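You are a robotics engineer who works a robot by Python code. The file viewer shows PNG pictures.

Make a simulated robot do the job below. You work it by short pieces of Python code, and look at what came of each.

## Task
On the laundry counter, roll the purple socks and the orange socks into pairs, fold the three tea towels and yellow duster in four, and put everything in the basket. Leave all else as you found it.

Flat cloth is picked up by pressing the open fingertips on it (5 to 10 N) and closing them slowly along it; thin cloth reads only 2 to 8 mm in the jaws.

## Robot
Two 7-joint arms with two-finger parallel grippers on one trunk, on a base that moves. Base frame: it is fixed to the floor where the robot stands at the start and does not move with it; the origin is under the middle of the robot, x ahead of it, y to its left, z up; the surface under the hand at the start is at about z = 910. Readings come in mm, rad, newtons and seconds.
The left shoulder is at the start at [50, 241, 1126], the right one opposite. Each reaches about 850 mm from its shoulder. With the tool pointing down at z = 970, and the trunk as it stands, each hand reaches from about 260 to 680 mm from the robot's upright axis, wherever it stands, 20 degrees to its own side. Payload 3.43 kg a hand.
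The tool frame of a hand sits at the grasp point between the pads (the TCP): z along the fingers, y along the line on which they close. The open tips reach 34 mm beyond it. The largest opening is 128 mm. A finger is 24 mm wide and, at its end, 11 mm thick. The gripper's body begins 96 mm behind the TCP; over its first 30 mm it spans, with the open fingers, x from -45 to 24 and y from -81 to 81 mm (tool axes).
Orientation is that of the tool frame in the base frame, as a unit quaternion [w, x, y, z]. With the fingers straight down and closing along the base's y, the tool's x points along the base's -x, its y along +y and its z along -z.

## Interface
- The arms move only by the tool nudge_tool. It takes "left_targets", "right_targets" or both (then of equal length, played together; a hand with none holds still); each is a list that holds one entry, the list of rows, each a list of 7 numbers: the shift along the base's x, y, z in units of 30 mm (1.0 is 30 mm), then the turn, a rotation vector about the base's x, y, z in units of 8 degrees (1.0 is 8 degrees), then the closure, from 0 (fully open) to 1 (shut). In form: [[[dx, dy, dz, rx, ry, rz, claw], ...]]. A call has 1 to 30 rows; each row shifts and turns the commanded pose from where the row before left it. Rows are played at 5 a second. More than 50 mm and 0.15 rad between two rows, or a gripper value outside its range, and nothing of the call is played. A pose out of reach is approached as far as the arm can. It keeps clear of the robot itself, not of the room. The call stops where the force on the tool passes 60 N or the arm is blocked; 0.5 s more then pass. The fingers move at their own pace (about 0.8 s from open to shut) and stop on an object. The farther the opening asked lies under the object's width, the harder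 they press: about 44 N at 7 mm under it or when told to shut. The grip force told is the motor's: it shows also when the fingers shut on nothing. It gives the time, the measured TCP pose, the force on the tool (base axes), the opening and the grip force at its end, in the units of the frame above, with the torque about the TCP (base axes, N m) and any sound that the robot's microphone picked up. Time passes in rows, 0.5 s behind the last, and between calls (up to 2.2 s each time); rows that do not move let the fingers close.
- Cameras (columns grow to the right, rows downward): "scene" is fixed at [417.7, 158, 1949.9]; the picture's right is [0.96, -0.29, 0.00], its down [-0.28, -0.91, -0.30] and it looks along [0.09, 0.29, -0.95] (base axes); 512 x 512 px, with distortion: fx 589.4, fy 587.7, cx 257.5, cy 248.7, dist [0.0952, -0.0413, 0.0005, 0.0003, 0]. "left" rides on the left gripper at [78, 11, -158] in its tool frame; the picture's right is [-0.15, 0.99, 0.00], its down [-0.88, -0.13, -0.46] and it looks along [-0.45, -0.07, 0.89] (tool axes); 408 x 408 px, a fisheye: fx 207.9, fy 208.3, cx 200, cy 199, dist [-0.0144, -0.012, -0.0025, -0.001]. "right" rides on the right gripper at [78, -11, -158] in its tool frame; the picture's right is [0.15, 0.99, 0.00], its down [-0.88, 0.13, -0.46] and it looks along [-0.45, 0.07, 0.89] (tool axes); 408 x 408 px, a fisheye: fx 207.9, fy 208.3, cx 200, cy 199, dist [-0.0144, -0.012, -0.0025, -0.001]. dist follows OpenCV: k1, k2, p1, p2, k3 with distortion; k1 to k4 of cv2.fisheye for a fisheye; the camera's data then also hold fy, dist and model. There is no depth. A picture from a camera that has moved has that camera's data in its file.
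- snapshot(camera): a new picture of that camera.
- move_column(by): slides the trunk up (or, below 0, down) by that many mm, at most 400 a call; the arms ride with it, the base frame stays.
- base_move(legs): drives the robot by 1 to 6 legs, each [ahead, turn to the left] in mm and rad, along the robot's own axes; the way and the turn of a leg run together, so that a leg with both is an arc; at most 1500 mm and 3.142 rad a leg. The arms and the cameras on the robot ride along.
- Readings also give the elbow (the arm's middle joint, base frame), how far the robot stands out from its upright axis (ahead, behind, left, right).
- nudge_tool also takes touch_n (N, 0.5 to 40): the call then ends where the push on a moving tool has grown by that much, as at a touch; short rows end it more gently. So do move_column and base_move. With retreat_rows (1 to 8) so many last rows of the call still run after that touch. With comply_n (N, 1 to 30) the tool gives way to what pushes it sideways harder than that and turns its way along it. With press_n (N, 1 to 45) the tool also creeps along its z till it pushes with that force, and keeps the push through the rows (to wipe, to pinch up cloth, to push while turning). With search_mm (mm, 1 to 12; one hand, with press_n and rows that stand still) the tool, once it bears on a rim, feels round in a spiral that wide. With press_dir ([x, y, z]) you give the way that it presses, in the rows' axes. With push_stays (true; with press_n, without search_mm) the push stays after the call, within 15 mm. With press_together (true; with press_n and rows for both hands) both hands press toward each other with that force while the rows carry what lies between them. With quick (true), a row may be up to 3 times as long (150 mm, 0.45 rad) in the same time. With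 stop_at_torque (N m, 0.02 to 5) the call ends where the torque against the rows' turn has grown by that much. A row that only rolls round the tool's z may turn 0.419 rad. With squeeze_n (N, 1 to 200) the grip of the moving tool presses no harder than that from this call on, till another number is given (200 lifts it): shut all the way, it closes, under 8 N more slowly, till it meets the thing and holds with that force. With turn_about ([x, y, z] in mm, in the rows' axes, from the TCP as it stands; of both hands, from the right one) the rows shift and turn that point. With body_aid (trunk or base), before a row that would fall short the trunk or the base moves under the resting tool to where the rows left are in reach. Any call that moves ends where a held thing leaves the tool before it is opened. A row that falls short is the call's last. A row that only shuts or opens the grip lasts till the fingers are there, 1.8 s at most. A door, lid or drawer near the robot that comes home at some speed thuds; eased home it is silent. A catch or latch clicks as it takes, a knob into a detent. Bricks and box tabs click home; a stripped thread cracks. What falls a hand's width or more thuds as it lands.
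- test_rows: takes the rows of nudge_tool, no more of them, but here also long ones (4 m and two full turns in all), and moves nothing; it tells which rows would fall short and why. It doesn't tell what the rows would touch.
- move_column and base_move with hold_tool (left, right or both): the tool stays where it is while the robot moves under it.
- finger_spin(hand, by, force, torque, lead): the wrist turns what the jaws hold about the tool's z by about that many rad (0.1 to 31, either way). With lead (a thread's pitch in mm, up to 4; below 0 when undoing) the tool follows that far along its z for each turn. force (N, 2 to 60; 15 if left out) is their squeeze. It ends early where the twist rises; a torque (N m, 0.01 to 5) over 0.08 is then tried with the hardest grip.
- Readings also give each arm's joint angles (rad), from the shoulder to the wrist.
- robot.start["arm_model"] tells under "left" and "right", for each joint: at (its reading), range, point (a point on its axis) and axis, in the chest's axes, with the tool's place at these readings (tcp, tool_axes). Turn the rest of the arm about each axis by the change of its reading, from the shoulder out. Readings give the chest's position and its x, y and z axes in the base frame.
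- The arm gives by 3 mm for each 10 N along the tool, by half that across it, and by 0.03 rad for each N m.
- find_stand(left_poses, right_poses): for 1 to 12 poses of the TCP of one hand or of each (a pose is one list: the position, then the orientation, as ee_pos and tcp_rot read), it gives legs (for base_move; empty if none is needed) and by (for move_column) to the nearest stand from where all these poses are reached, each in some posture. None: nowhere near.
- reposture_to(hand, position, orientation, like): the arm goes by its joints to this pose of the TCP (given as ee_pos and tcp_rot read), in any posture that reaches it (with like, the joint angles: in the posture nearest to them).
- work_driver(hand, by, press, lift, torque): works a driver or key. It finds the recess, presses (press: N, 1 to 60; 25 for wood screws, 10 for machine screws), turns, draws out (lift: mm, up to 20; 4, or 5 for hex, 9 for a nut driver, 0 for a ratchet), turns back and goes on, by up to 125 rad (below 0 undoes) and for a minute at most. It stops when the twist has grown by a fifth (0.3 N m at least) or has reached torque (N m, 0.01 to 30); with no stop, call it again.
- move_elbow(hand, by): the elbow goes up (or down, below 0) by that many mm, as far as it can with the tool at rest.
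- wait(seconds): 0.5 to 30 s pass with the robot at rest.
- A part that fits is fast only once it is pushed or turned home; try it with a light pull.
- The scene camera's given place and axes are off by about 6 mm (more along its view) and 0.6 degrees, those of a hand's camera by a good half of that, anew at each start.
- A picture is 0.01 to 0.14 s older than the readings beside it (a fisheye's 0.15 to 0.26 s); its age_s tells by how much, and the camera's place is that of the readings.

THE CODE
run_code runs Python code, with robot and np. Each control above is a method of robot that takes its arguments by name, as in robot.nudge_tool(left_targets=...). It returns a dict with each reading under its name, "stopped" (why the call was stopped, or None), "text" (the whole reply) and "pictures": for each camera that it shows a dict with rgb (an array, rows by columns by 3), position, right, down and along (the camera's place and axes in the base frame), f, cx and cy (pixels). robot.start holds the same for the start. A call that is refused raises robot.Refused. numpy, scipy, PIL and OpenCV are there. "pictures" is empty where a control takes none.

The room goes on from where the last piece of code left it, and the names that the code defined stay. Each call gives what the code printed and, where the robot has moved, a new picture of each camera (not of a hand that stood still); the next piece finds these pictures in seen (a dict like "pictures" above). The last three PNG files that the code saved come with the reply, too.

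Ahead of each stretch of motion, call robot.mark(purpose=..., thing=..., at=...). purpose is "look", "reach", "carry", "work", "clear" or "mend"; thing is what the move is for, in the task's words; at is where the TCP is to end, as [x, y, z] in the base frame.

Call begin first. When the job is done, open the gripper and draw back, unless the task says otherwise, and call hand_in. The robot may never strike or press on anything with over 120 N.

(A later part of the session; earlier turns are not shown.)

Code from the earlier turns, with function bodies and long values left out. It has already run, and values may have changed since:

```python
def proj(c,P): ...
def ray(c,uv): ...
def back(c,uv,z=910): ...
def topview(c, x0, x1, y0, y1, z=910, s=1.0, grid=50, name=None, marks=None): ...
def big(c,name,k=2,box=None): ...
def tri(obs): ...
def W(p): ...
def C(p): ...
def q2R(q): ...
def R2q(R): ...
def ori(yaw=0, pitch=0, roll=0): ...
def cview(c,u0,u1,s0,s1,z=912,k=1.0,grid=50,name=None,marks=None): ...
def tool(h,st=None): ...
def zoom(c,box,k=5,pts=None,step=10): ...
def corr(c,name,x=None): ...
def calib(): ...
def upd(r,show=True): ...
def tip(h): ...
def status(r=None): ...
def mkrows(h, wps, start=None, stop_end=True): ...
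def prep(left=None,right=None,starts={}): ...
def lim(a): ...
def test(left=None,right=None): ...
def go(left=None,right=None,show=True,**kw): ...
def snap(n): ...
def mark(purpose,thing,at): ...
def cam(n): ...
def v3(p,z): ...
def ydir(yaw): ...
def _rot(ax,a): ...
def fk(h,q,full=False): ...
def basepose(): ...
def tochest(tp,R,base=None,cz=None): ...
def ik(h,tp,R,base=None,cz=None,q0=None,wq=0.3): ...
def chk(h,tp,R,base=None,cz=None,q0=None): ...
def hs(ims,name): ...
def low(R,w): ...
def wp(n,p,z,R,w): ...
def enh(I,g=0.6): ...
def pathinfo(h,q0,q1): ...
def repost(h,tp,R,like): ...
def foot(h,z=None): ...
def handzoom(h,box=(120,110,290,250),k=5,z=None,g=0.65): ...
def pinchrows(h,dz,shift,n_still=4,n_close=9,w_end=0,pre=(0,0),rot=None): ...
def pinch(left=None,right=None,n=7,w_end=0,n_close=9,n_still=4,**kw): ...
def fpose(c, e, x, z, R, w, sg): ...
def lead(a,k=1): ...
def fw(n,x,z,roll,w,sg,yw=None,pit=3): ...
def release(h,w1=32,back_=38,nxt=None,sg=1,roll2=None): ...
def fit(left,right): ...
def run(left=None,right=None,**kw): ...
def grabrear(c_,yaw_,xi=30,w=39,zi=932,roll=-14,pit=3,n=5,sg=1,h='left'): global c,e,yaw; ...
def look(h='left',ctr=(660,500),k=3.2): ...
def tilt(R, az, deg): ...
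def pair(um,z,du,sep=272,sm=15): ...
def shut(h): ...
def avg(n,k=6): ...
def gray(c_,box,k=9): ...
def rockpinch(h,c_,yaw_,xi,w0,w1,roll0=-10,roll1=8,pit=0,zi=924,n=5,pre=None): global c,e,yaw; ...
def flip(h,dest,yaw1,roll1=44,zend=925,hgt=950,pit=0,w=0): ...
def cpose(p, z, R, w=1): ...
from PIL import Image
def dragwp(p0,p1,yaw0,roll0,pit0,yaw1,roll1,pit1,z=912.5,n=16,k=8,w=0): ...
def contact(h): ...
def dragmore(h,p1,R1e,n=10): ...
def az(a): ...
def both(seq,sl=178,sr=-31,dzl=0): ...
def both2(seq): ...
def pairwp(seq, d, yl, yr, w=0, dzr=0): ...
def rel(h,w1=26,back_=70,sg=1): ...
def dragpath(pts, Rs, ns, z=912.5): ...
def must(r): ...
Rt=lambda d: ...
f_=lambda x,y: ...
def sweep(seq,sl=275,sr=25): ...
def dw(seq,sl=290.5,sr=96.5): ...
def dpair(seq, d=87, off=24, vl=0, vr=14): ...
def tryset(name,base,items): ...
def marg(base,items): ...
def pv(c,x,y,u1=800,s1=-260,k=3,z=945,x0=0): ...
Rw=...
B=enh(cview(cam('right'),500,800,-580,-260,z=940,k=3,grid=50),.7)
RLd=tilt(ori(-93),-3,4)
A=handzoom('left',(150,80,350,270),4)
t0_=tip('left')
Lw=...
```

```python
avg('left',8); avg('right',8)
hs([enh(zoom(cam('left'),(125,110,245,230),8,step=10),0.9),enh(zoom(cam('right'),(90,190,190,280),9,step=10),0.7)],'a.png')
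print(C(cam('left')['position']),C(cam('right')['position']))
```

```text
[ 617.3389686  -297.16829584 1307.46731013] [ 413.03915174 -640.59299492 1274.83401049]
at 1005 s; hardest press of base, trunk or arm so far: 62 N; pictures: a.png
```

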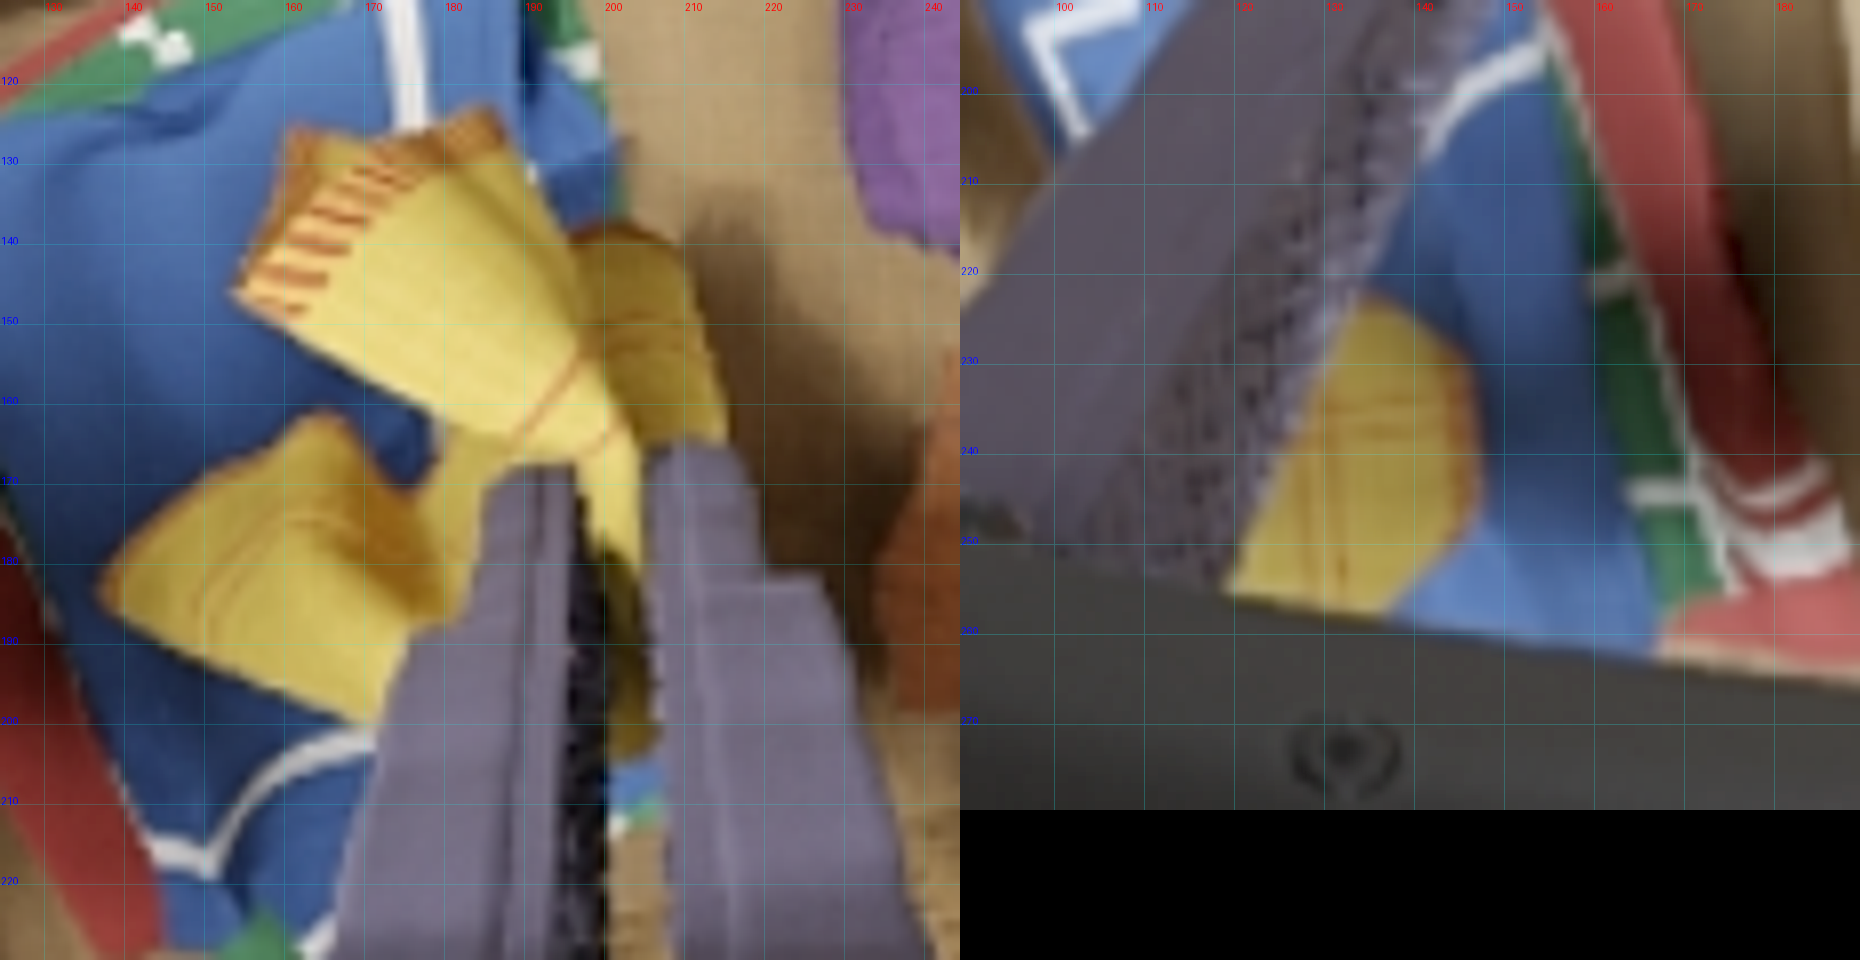

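```python
cl=cam('left'); T=tip('left')
for n,uv in {'flare':(137,185),'flare2':(165,161),'spine left':(153,146),'corner a':(160,126),'corner b':(185,123),'far':(203,138),'right':(203,204)}.items():
    print(n,[ (np.round(C(back(cl,uv,z))[0]-T).tolist(),int(np.linalg.norm(C(back(cl,uv,z))[0]-T))) for z in (1100,1070,1045,1020)])
cr=cam('right')
for uv in [(147,243),(145,229),(134,222)]:
    print(uv,[ (np.round(C(back(cr,uv,z))[0]-T).tolist(),int(np.linalg.norm(C(back(cr,uv,z))[0]-T))) for z in (1070,1055,1040,1025)])
```

```text
flare [([-63.0, 1.0, -28.0], 68), ([-65.0, -9.0, -58.0], 87), ([-67.0, -18.0, -83.0], 108), ([-69.0, -27.0, -108.0], 130)]
flare2 [([-28.0, 18.0, -28.0], 43), ([-26.0, 10.0, -58.0], 64), ([-23.0, 4.0, -83.0], 86), ([-21.0, -3.0, -108.0], 110)]
spine left [([-37.0, 36.0, -28.0], 58), ([-35.0, 31.0, -58.0], 74), ([-34.0, 27.0, -83.0], 93), ([-33.0, 23.0, -108.0], 115)]
corner a [([-26.0, 54.0, -28.0], 66), ([-23.0, 52.0, -58.0], 81), ([-20.0, 50.0, -83.0], 99), ([-18.0, 48.0, -108.0], 119)]
corner b [([-1.0, 52.0, -28.0], 59), ([6.0, 49.0, -58.0], 76), ([12.0, 47.0, -83.0], 96), ([18.0, 44.0, -108.0], 118)]
far [([16.0, 33.0, -28.0], 45), ([25.0, 27.0, -58.0], 68), ([32.0, 22.0, -83.0], 92), ([40.0, 18.0, -108.0], 116)]
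right [([4.0, -43.0, -28.0], 51), ([11.0, -59.0, -58.0], 83), ([17.0, -73.0, -83.0], 112), ([23.0, -87.0, -108.0], 140)]
(147, 243) [([-122.0, -108.0, -58.0], 173), ([-113.0, -96.0, -73.0], 165), ([-103.0, -84.0, -88.0], 159), ([-94.0, -72.0, -103.0], 157)]
(145, 229) [([-125.0, -131.0, -58.0], 190), ([-115.0, -121.0, -73.0], 182), ([-106.0, -111.0, -88.0], 176), ([-97.0, -100.0, -103.0], 173)]
(134, 222) [([-110.0, -141.0, -58.0], 187), ([-100.0, -131.0, -73.0], 180), ([-89.0, -122.0, -88.0], 174), ([-79.0, -112.0, -103.0], 171)]
at 1005 s; hardest press of base, trunk or arm so far: 62 N; pictures: none, as the robot has not moved
```

```python
for P in [(665,-369,1128),(665,-369,1030),(620,-400,1030),(600,-410,1000),(665,-420,1010),(665,-420,980)]:
    print(P,proj(cr,W(np.array([P],float))).round(0),proj(cl,W(np.array([P],float))).round(0))
for a in [(137,185),(150,171),(165,161),(171,200)]:
    for b in [(134,222),(145,229),(147,243),(137,257)]:
        X,e=tri([(cl,a),(cr,b)]); print(a,b,np.round(C(X)-T),e)
hs([enh(zoom(cam('left'),(130,150,190,210),15,step=1000),0.9),enh(zoom(cam('right'),(110,210,170,270),15,step=1000),0.7)],'a.png')
```

```text
(665, -369, 1128) [[ 89. 301.]] [[202. 178.]]
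(665, -369, 1030) [[114. 268.]] [[180. 157.]]
(620, -400, 1030) [[128. 259.]] [[154. 186.]]
(600, -410, 1000) [[142. 247.]] [[141. 188.]]
(665, -420, 1010) [[111. 242.]] [[183. 185.]]
(665, -420, 980) [[118. 234.]] [[179. 179.]]
(137, 185) (134, 222) [ -55.  -61. -166.] [22.4 22.4]
(137, 185) (145, 229) [ -65.  -52. -167.] [9.2 9.2]
(137, 185) (147, 243) [ -70.  -39. -143.] [1.4 1.4]
(137, 185) (137, 257) [ -65.  -29. -108.] [4.5 4.5]
(150, 171) (134, 222) [ -31.  -47. -194.] [16.4 16.4]
(150, 171) (145, 229) [ -42.  -38. -194.] [2.1 2.1]
(150, 171) (147, 243) [ -49.  -25. -165.] [5.8 5.8]
(150, 171) (137, 257) [ -46.  -16. -126.] [1.6 1.6]
(165, 161) (134, 222) [  -5.  -36. -219.] [6.6 6.6]
(165, 161) (145, 229) [ -18.  -26. -216.] [8.7 8.7]
(165, 161) (147, 243) [ -28.  -14. -182.] [16.1 16.1]
(165, 161) (137, 257) [ -27.   -5. -139.] [10.5 10.5]
(171, 200) (134, 222) [ -31.  -81. -157.] [10.8 10.8]
(171, 200) (145, 229) [ -43.  -73. -151.] [23.3 23.3]
(171, 200) (147, 243) [ -50.  -59. -126.] [28.4 28.4]
(171, 200) (137, 257) [-46. -47. -96.] [22.3 22.3]
at 1005 s; hardest press of base, trunk or arm so far: 62 N; pictures: a.png
```

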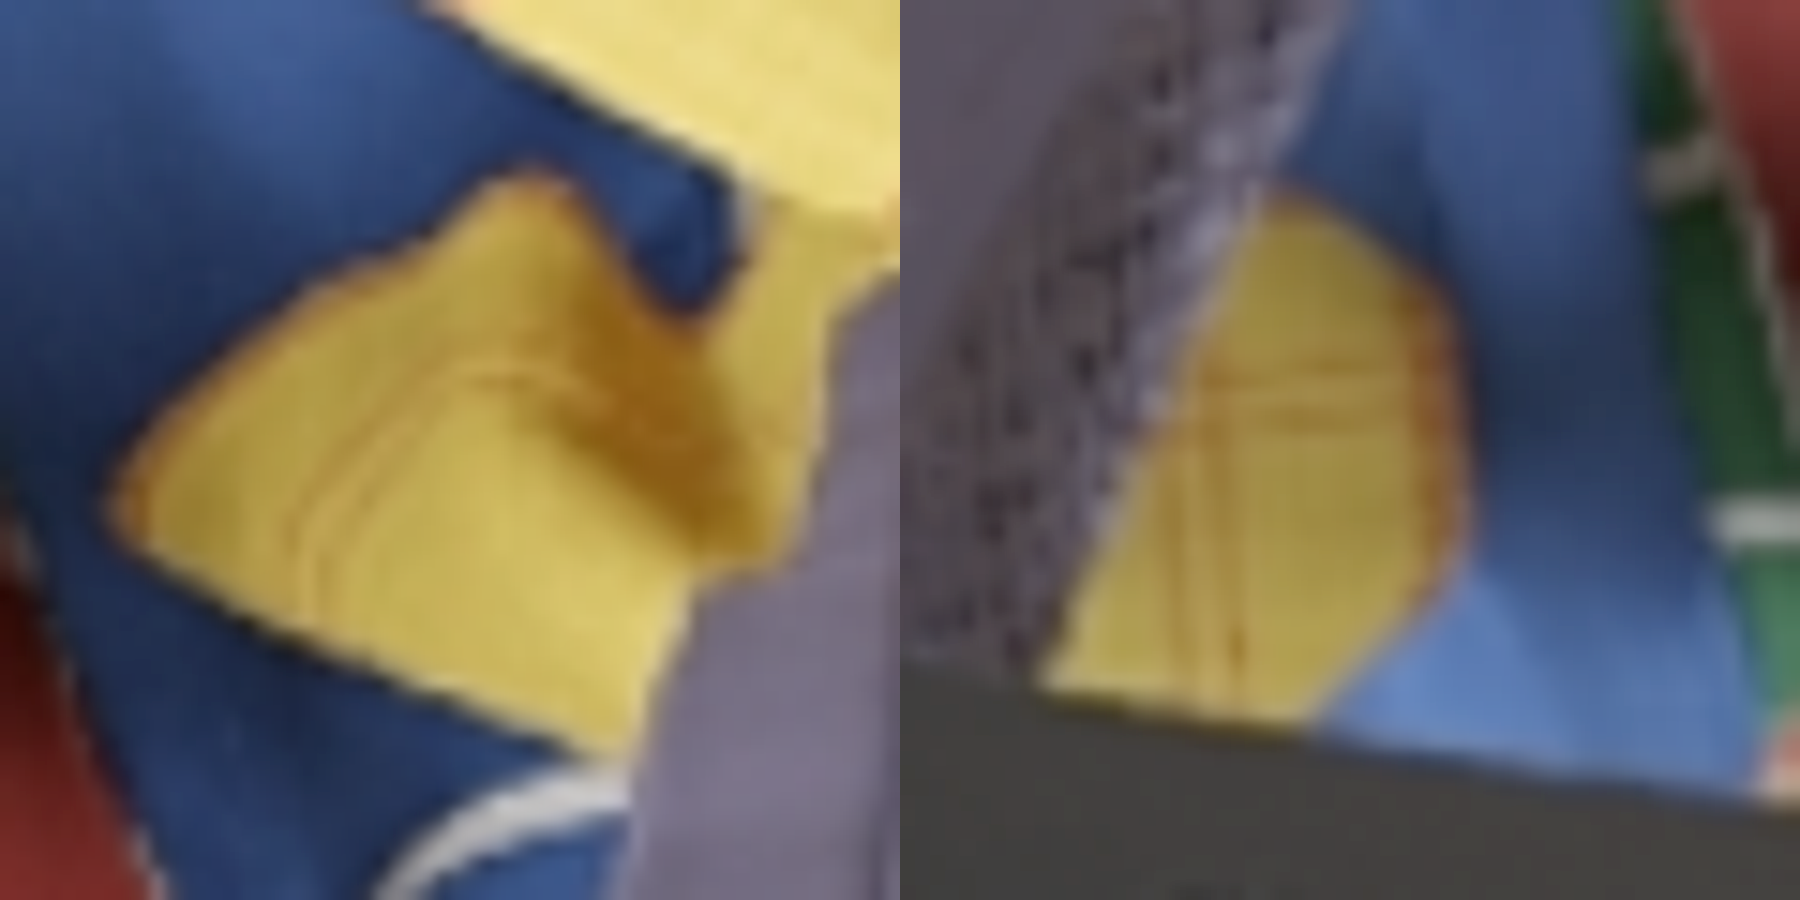

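```python
mark('mend','yellow duster',(545,150,1215))
must(run(left=[(3,np.array([655,-366,1175.]),tilt(ori(-90),0,17),0),(4,np.array([615,-350,1220.]),tilt(ori(-95),-15,18),0)],show=False))
status()
r=must(upd(robot.base_move(legs=[[0,float(np.radians(25-basepose()[2]))]])))
robot.wait(seconds=1.0)
avg('right',6); avg('left',6); avg('scene',4)
hs([Image.fromarray(cam(h)['rgb']).resize((816,816),Image.BICUBIC) for h in('left','right')],'b.png')
enh(zoom(cam('left'),(125,110,245,230),8,step=10),0.9).save('a.png')
```

```text
left tip [ 615.1 -349.5 1221.2] yaw/roll/pitch [-94.5  17.7   3.4] w 6.5 F [-0.6  0.8 -0.1] g 24.3 q [ 2.2   0.44 -1.61  1.56  1.82 -1.78  0.1 ]
right tip [ 456.2 -568.1 1088. ] yaw/roll/pitch [ 77.1 -11.9  -0.1] w 100.1 F [ 0.   0.6 -0.8] g 0.1 q [ 1.74  0.69 -1.4   1.78  1.63 -1.65 -0.89]
t 1007.0 base [ 152. -160.] -36.8 chest z 1230.7
  | hardest press of base, trunk or arm so far: 62 N
  | stops so far: 3
left tip [ 535.5  168.2 1220.6] yaw/roll/pitch [-31.7  17.6   3.2] w 6.0 F [-1.5  0.2 -1. ] g 22.4 q [ 2.2   0.44 -1.61  1.56  1.82 -1.78  0.1 ]
right tip [ 657.3  -72.9 1087.6] yaw/roll/pitch [ 1.398e+02 -1.190e+01 -1.000e-01] w 100.1 F [-0.6  0.9  0.1] g 0.0 q [ 1.74  0.69 -1.4   1.78  1.62 -1.65 -0.89]
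t 1010.5 base [ 149. -158.] 25.9 chest z 1230.7
at 1013 s; hardest press of base, trunk or arm so far: 62 N; pictures: scene, right, left, b.png, a.png
```

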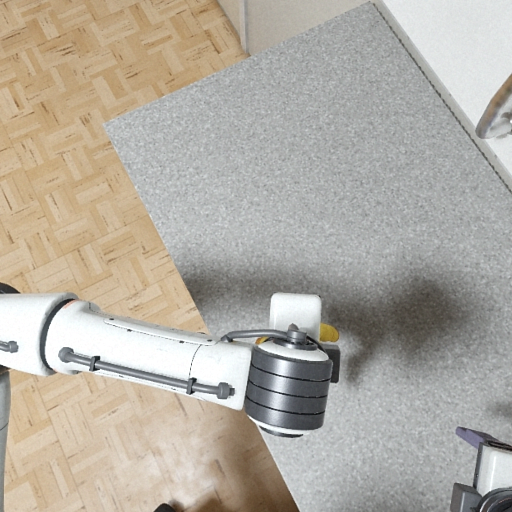

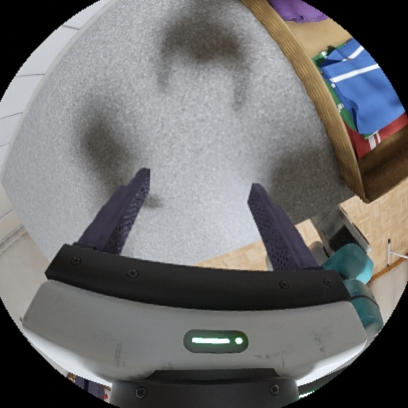

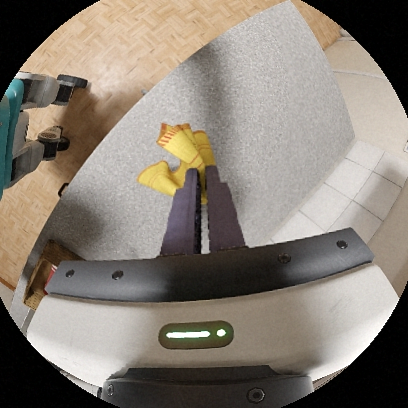

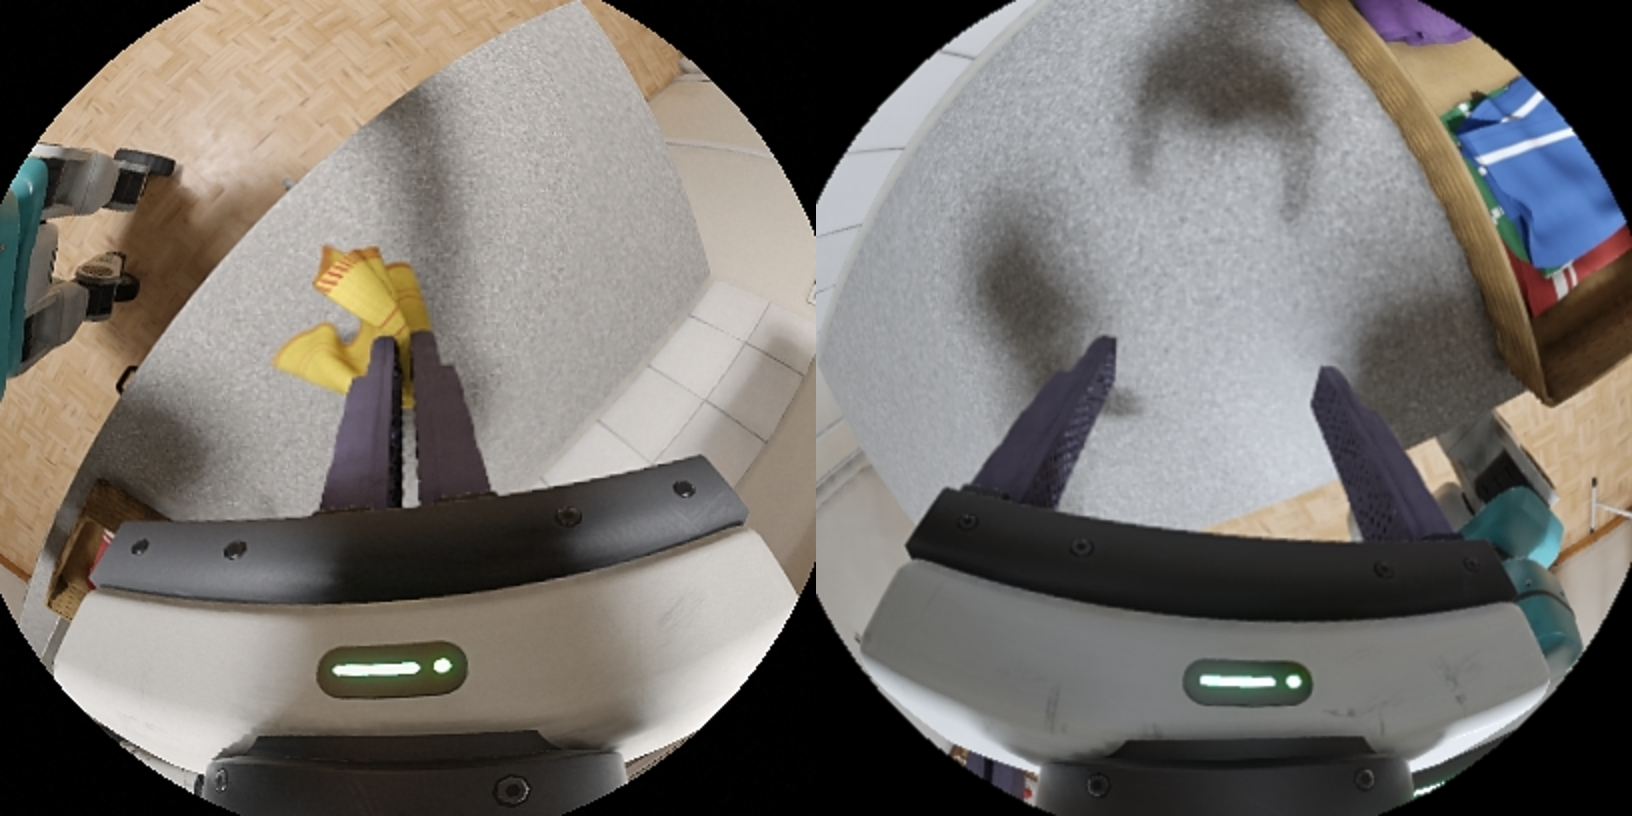

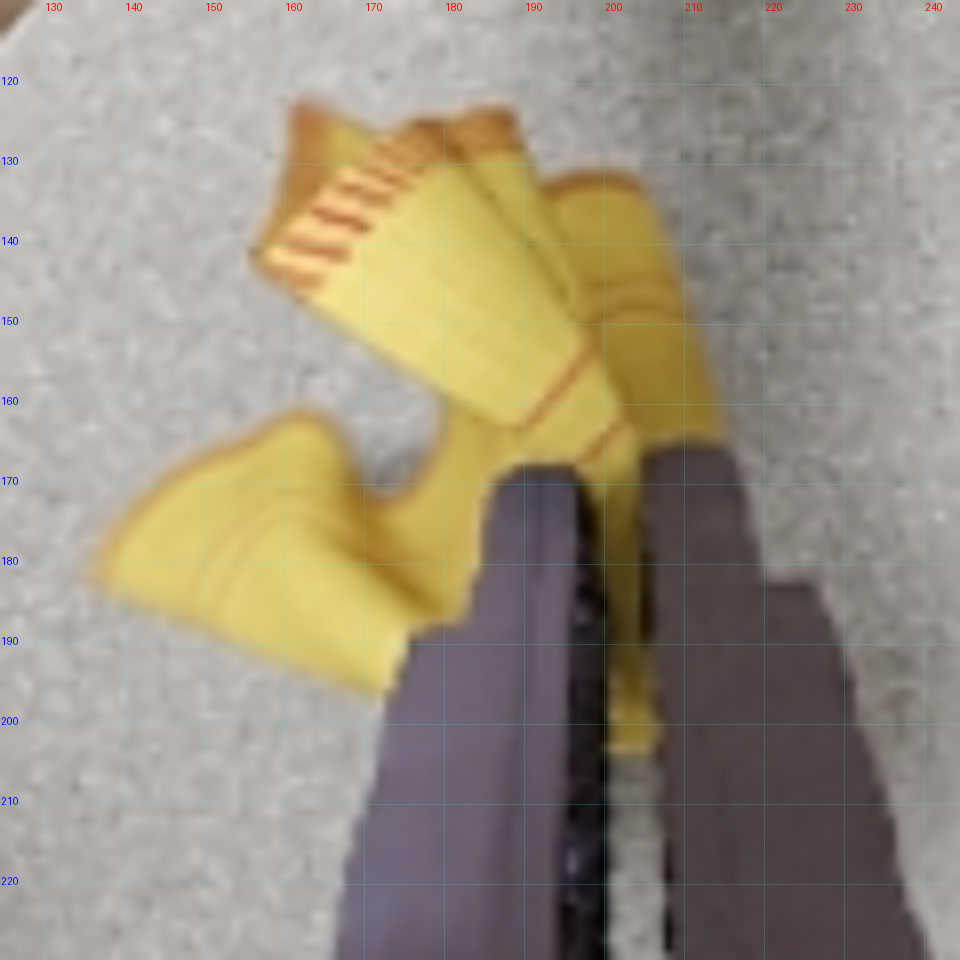

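```python
chk('left',(610,55,1140),tilt(ori(-90),0,5)); chk('left',(610,275,925),tilt(ori(-90),0,5)); chk('right',(610,95,914),ori(90,5))
Lw=[(10,np.array([610,65,1150.]),tilt(ori(-90),0,6),0)]
Rw=[(10,np.array([600,-130,1045.]),ori(92,38),60)]
must(run(left=Lw,right=Rw))
robot.wait(seconds=0.8)
avg('right',6); avg('left',6); avg('scene',4)
hs([enh(zoom(cam('left'),(125,110,245,230),7,step=1000),0.9),enh(zoom(cam('right'),(120,130,280,290),6,step=1000),0.8)],'a.png')
```

```text
left [ 610   55 1140] base None q [ 1.94  0.11 -1.54  1.18  1.83 -1.7  -0.92] err 0.0
left [610 275 925] base None q [ 1.6   0.47 -1.76  1.14  1.66 -1.34 -1.36] err 0.0
right [610  95 914] base None q [ 1.45  0.1  -1.55  1.19  1.46 -1.45 -0.03] err 0.0
  | left joints allow a turn about the tool's z of: [2.094, -4.363]
  | right joints allow a turn about the tool's z of: [3.316, -2.618]
  | hardest press of base, trunk or arm so far: 62 N
  | stops so far: 3
left tip [ 610.5   64.9 1151.7] yaw/roll/pitch [-89.7   6.4   0.1] w 6.5 F [-1.9 -0.4 -1.1] g 22.7 q [ 1.95  0.14 -1.51  1.2   1.82 -1.71 -0.92]
right tip [ 599.9 -129.8 1047.9] yaw/roll/pitch [91.9  0.1 38.1] w 60.1 F [ 0.6  0.1 -0.9] g 0.0 q [ 1.4   1.34 -1.27  2.2   1.82 -1.06 -0.33]
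t 1016.7 base [ 149. -158.] 25.9 chest z 1230.7
at 1018 s; hardest press of base, trunk or arm so far: 62 N; pictures: scene, right, left, a.png
```

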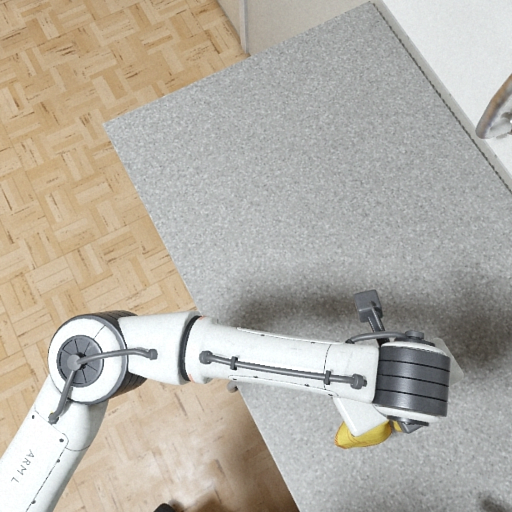

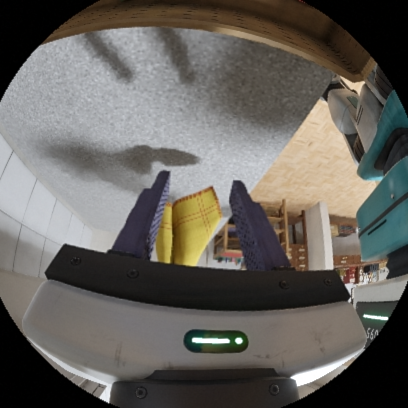

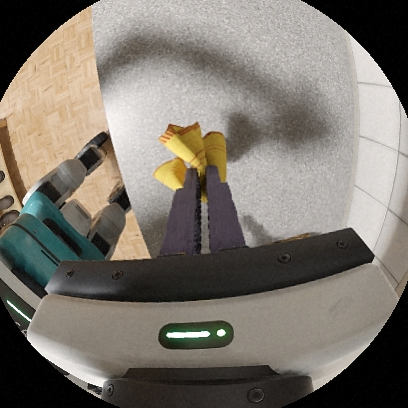

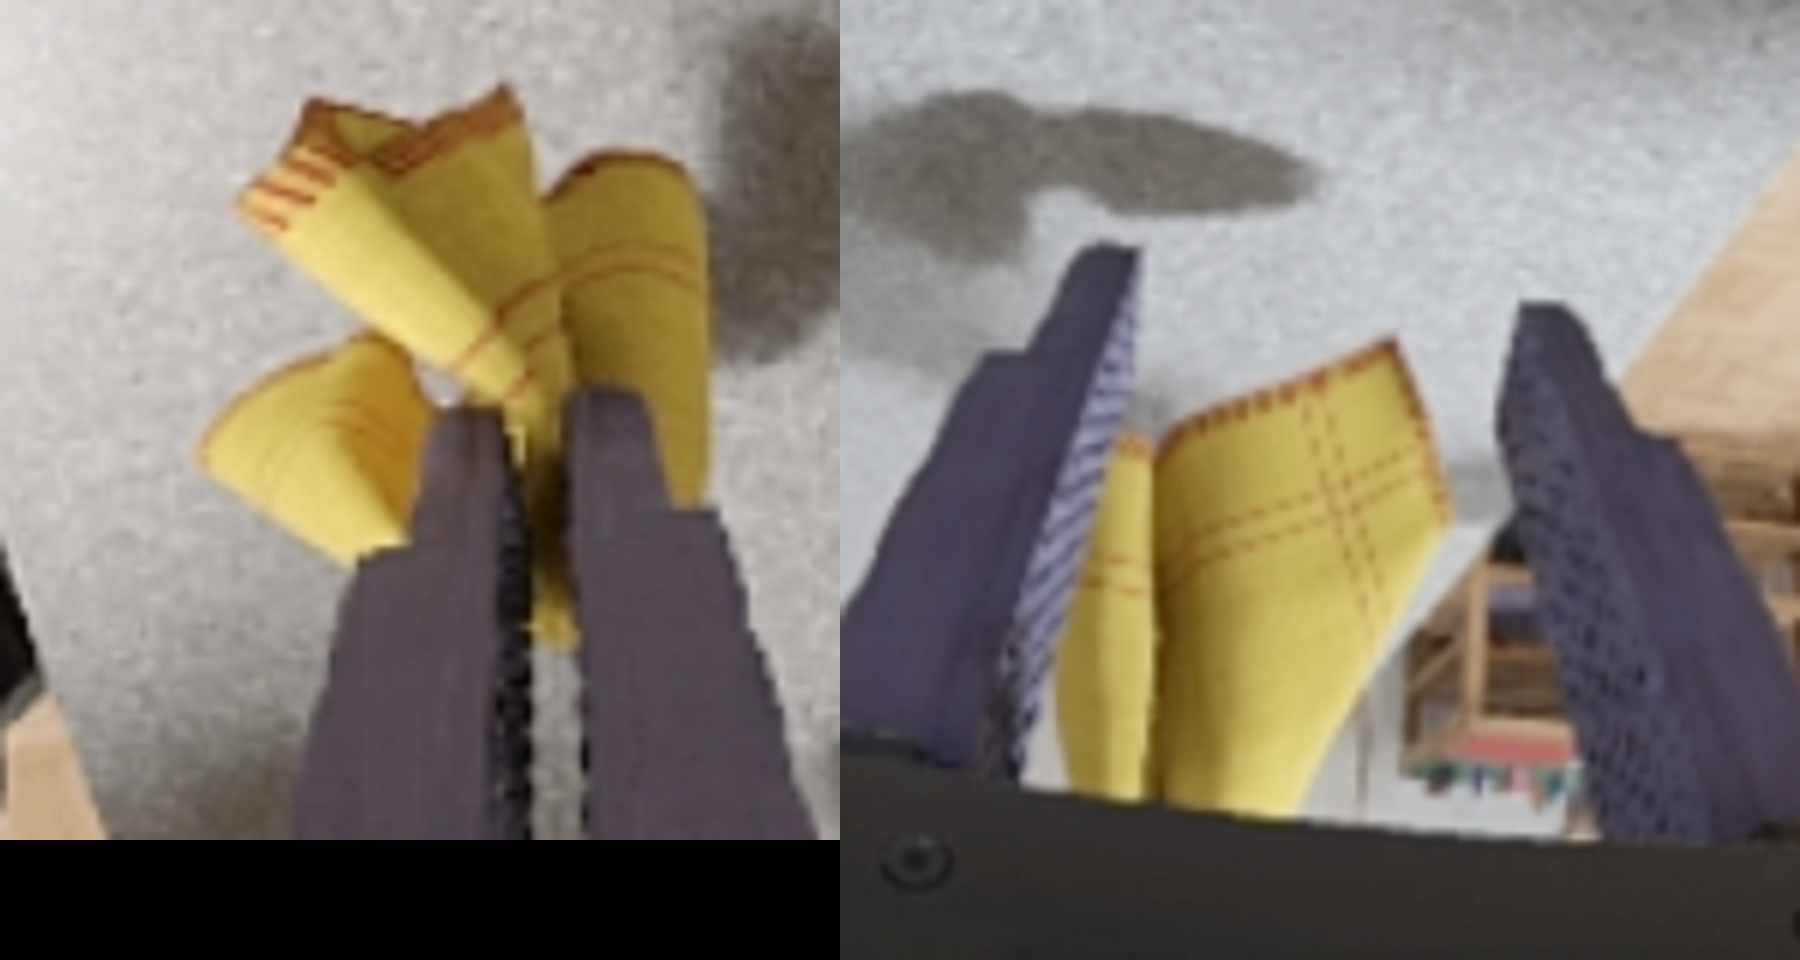

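```python
mark('mend','yellow duster',(612,280,928))
RL0=tilt(ori(-90),0,4)
Lw=[(3,np.array([611,82,1122.]),RL0,0),(4,np.array([612,132,1080.]),None,0),(4,np.array([612,185,1028.]),None,0),(4,np.array([612,232,978.]),None,0),(3,np.array([612,262,944.]),None,0),(3,np.array([612,282,930.]),None,0)]
Rw=[(11,np.array([602,-90,1040.]),ori(92,25),60),(10,np.array([606,10,1030.]),ori(90,14),56)]
must(run(left=Lw,right=Rw))
avg('right',6); avg('left',6); avg('scene',6)
hs([enh(cview(cam('scene'),470,760,20,350,z=915,k=3),0.9),enh(cview(cam('right'),470,760,20,350,z=915,k=3),0.8)],'a.png')
hs([enh(zoom(cam('left'),(125,100,285,260),6,step=1000),0.9),enh(zoom(cam('right'),(120,130,280,290),6,step=1000),0.8)],'b.png')
```

```text
| left joints allow a turn about the tool's z of: [1.571, -4.363]
  | right joints allow a turn about the tool's z of: [2.967, -2.967]
  | hardest press of base, trunk or arm so far: 62 N
  | stops so far: 3
left tip [611.8 282.4 929.8] yaw/roll/pitch [-90.2   3.7   0.1] w 6.5 F [-1.1 -0.6 -0.4] g 23.5 q [ 1.58  0.46 -1.71  1.09  1.63 -1.4  -1.4 ]
right tip [ 606.3    9.9 1030.1] yaw/roll/pitch [90.3 -0.1 13.8] w 57.2 F [-0.   0.3 -1. ] g 0.1 q [ 1.63  0.52 -1.45  1.71  1.62 -1.47  0.08]
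t 1022.3 base [ 149. -158.] 25.9 chest z 1230.1
at 1022 s; hardest press of base, trunk or arm so far: 62 N; pictures: scene, right, left, a.png, b.png
```

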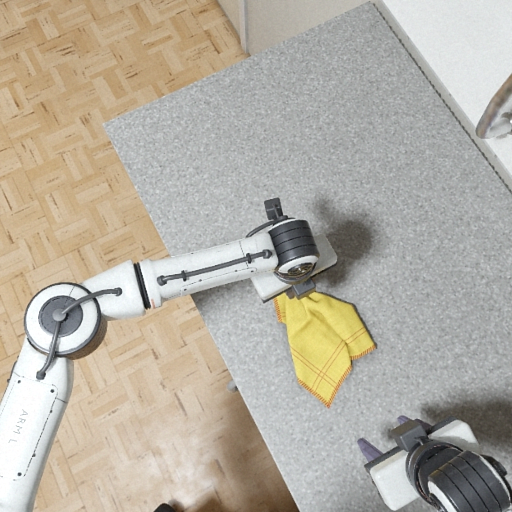

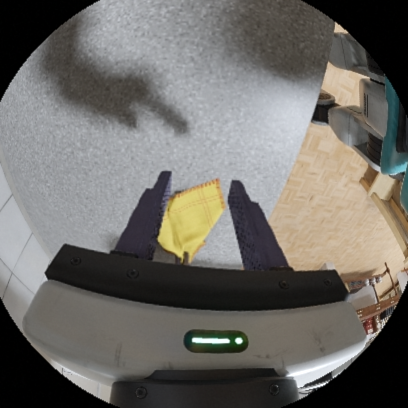

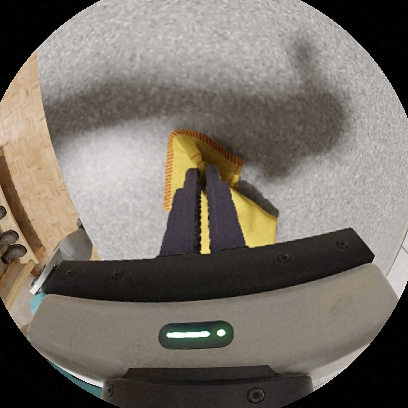

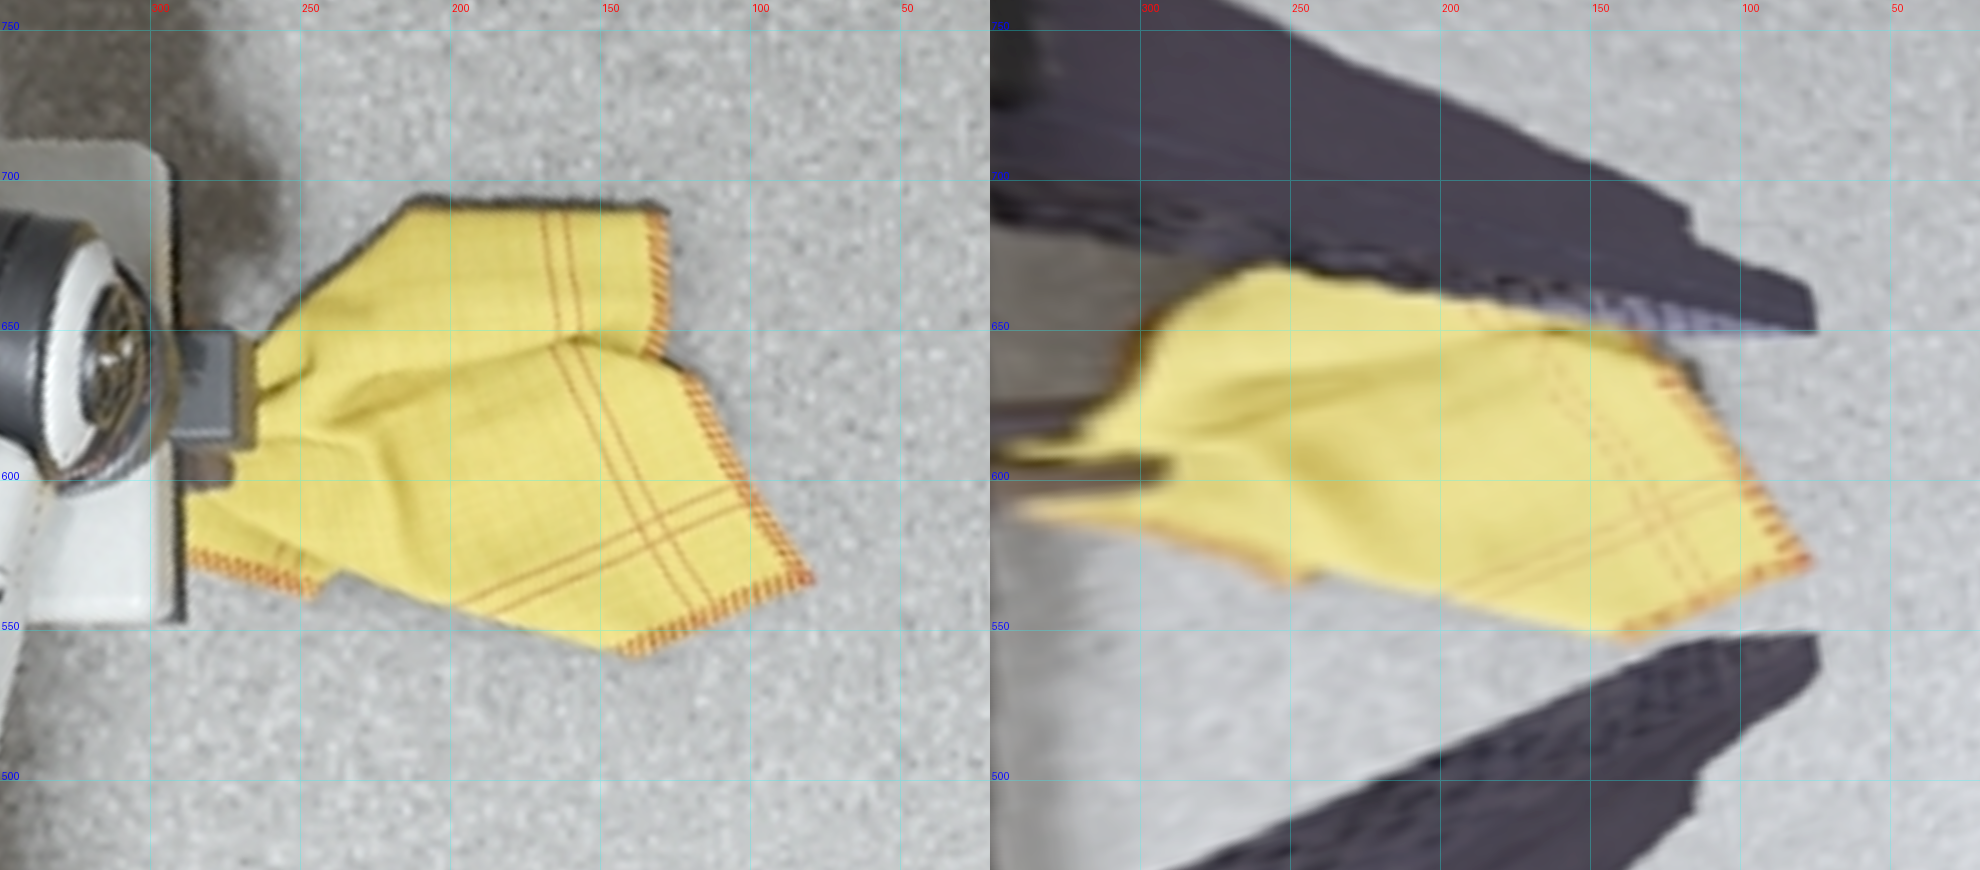

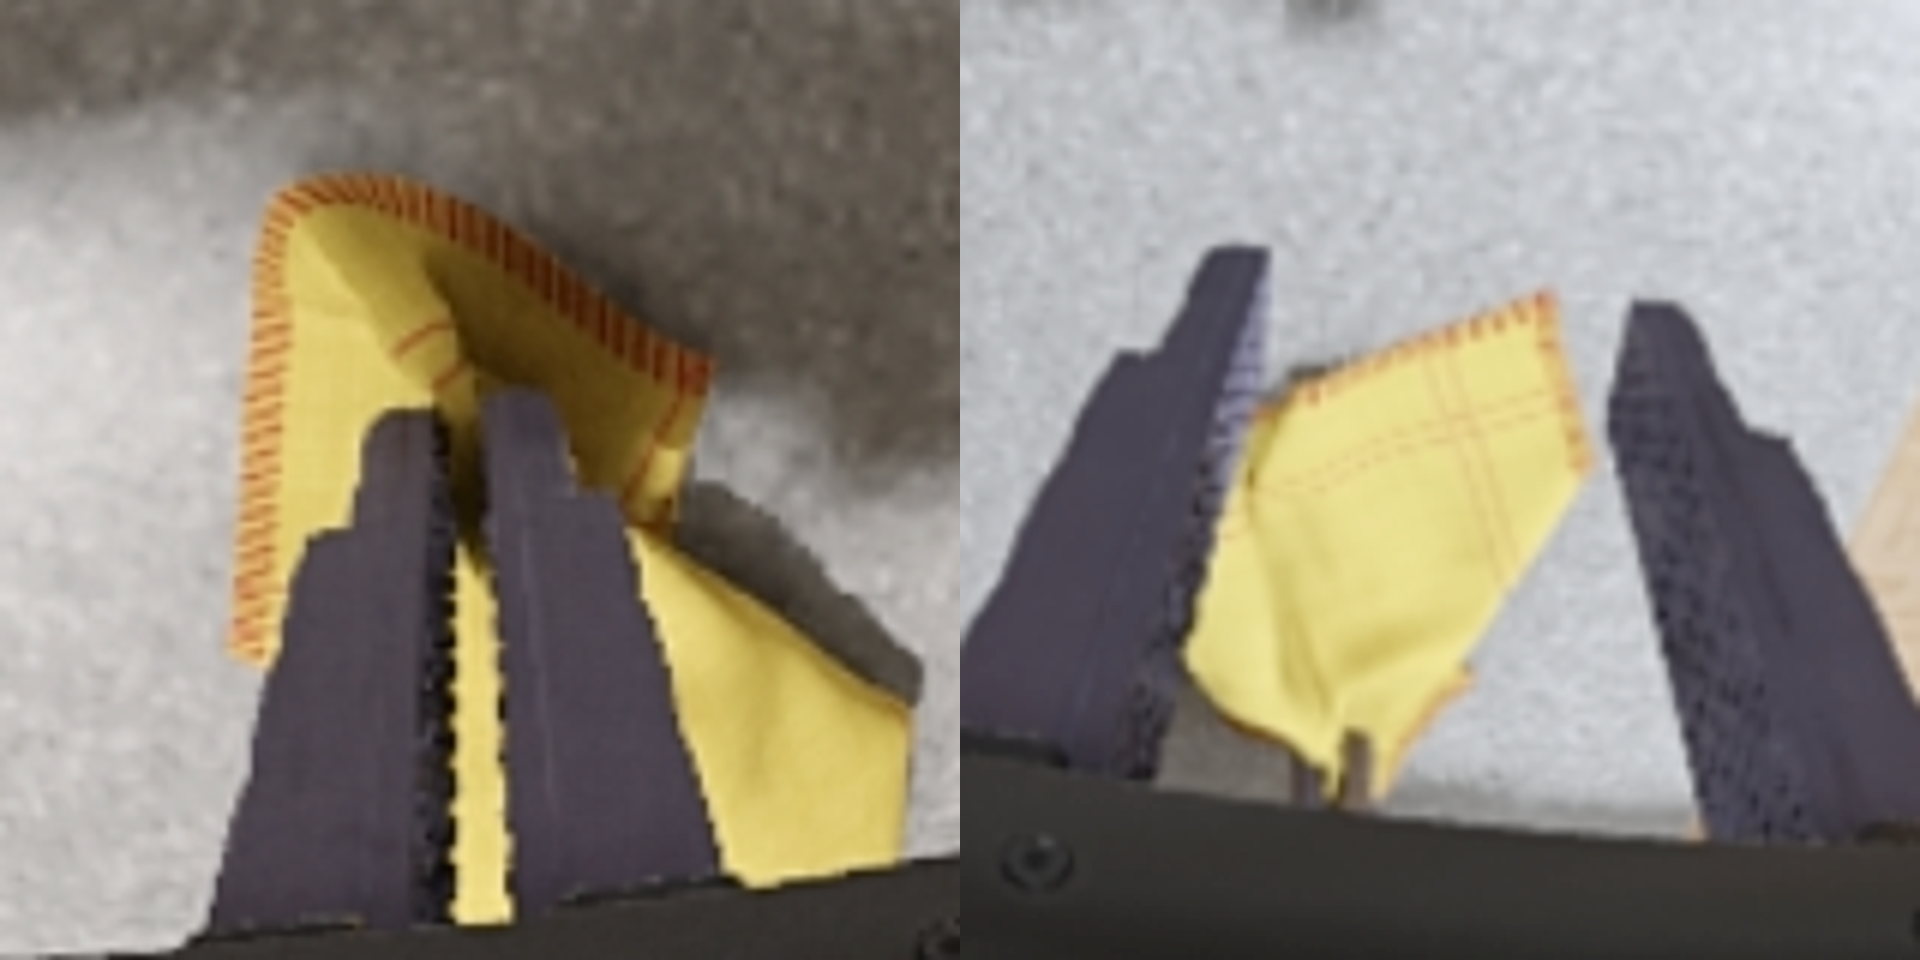

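```python
chk('right',(640,125,975),ori(85,8))
mark('mend','yellow duster',(640,120,975))
must(run(right=[(5,np.array([632,108,985.]),ori(85,8),70)]))
avg('right',8); avg('scene',6)
hs([enh(cview(cam('right'),520,730,50,290,z=915,k=4.4,grid=20),0.9),enh(zoom(cam('right'),(130,110,290,270),5.5,step=1000),0.9)],'a.png')
```

```text
right [640 125 975] base None q [ 1.59  0.02 -1.56  1.    1.59 -1.45 -0.06] err 0.0
  | right joints allow a turn about the tool's z of: [2.967, -2.967]
  | hardest press of base, trunk or arm so far: 62 N
  | stops so far: 3
left tip [611.7 282.2 930.1] yaw/roll/pitch [-90.2   3.7   0. ] w 6.5 F [-0.7 -0.1 -0.6] g 23.6 q [ 1.58  0.46 -1.71  1.09  1.63 -1.4  -1.4 ]
right tip [631.7 108.1 984.2] yaw/roll/pitch [84.9  0.2  8. ] w 70.2 F [-1.2  0.5 -0.7] g 0.0 q [ 1.58  0.1  -1.52  1.14  1.56 -1.48  0.01]
t 1023.9 base [ 149. -158.] 25.9 chest z 1230.1
Traceback (most recent call last):
  File "code297", line 5, in <module>
    hs([enh(cview(cam('right'),520,730,50,290,z=915,k=4.4,grid=20),0.9),enh(zoom(cam('right'),(130,110,290,270),5.5,step=1000),0.9)],'a.png')
                                                                            ~~~~^^^^^^^^^^^^^^^^^^^^^^^^^^^^^^^^^^^^^^^^^^^^^^
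  File "code5", line 3, in zoom
    I=Image.fromarray(c['rgb']).crop(box); I=I.resize((I.size[0]*k,I.size[1]*k),Image.BICUBIC).convert('RGBA')
                                             ~~~~~~~~^^^^^^^^^^^^^^^^^^^^^^^^^^^^^^^^^^^^^^^^^
TypeError: 'float' object cannot be interpreted as an integer
at 1024 s; hardest press of base, trunk or arm so far: 62 N; pictures: scene, right
```

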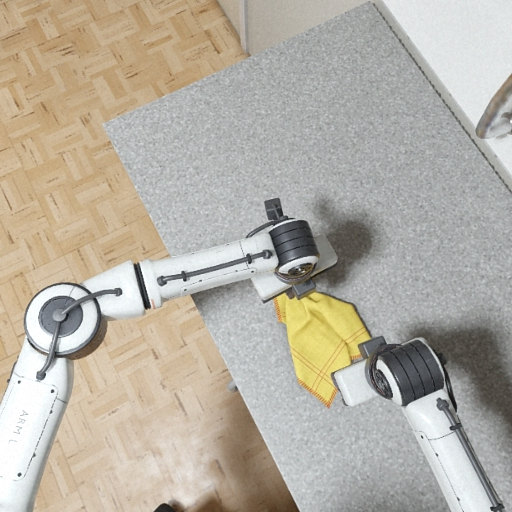

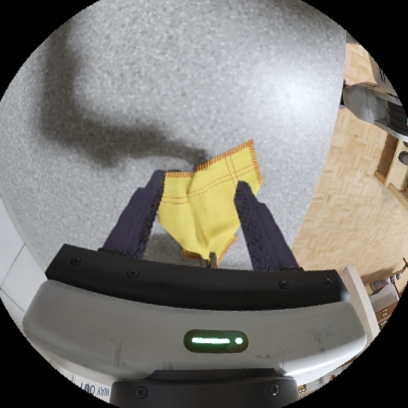

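```python
avg('right',12)
hs([enh(cview(cam('right'),520,730,50,290,z=915,k=4.2,grid=20),0.9),enh(zoom(cam('right'),(145,130,265,250),8,step=1000),0.9)],'a.png')
enh(zoom(cam('scene'),(270,285,385,415),9,step=1000),0.9).save('b.png')
```

```text
at 1024 s; hardest press of base, trunk or arm so far: 62 N; pictures: a.png, b.png
```

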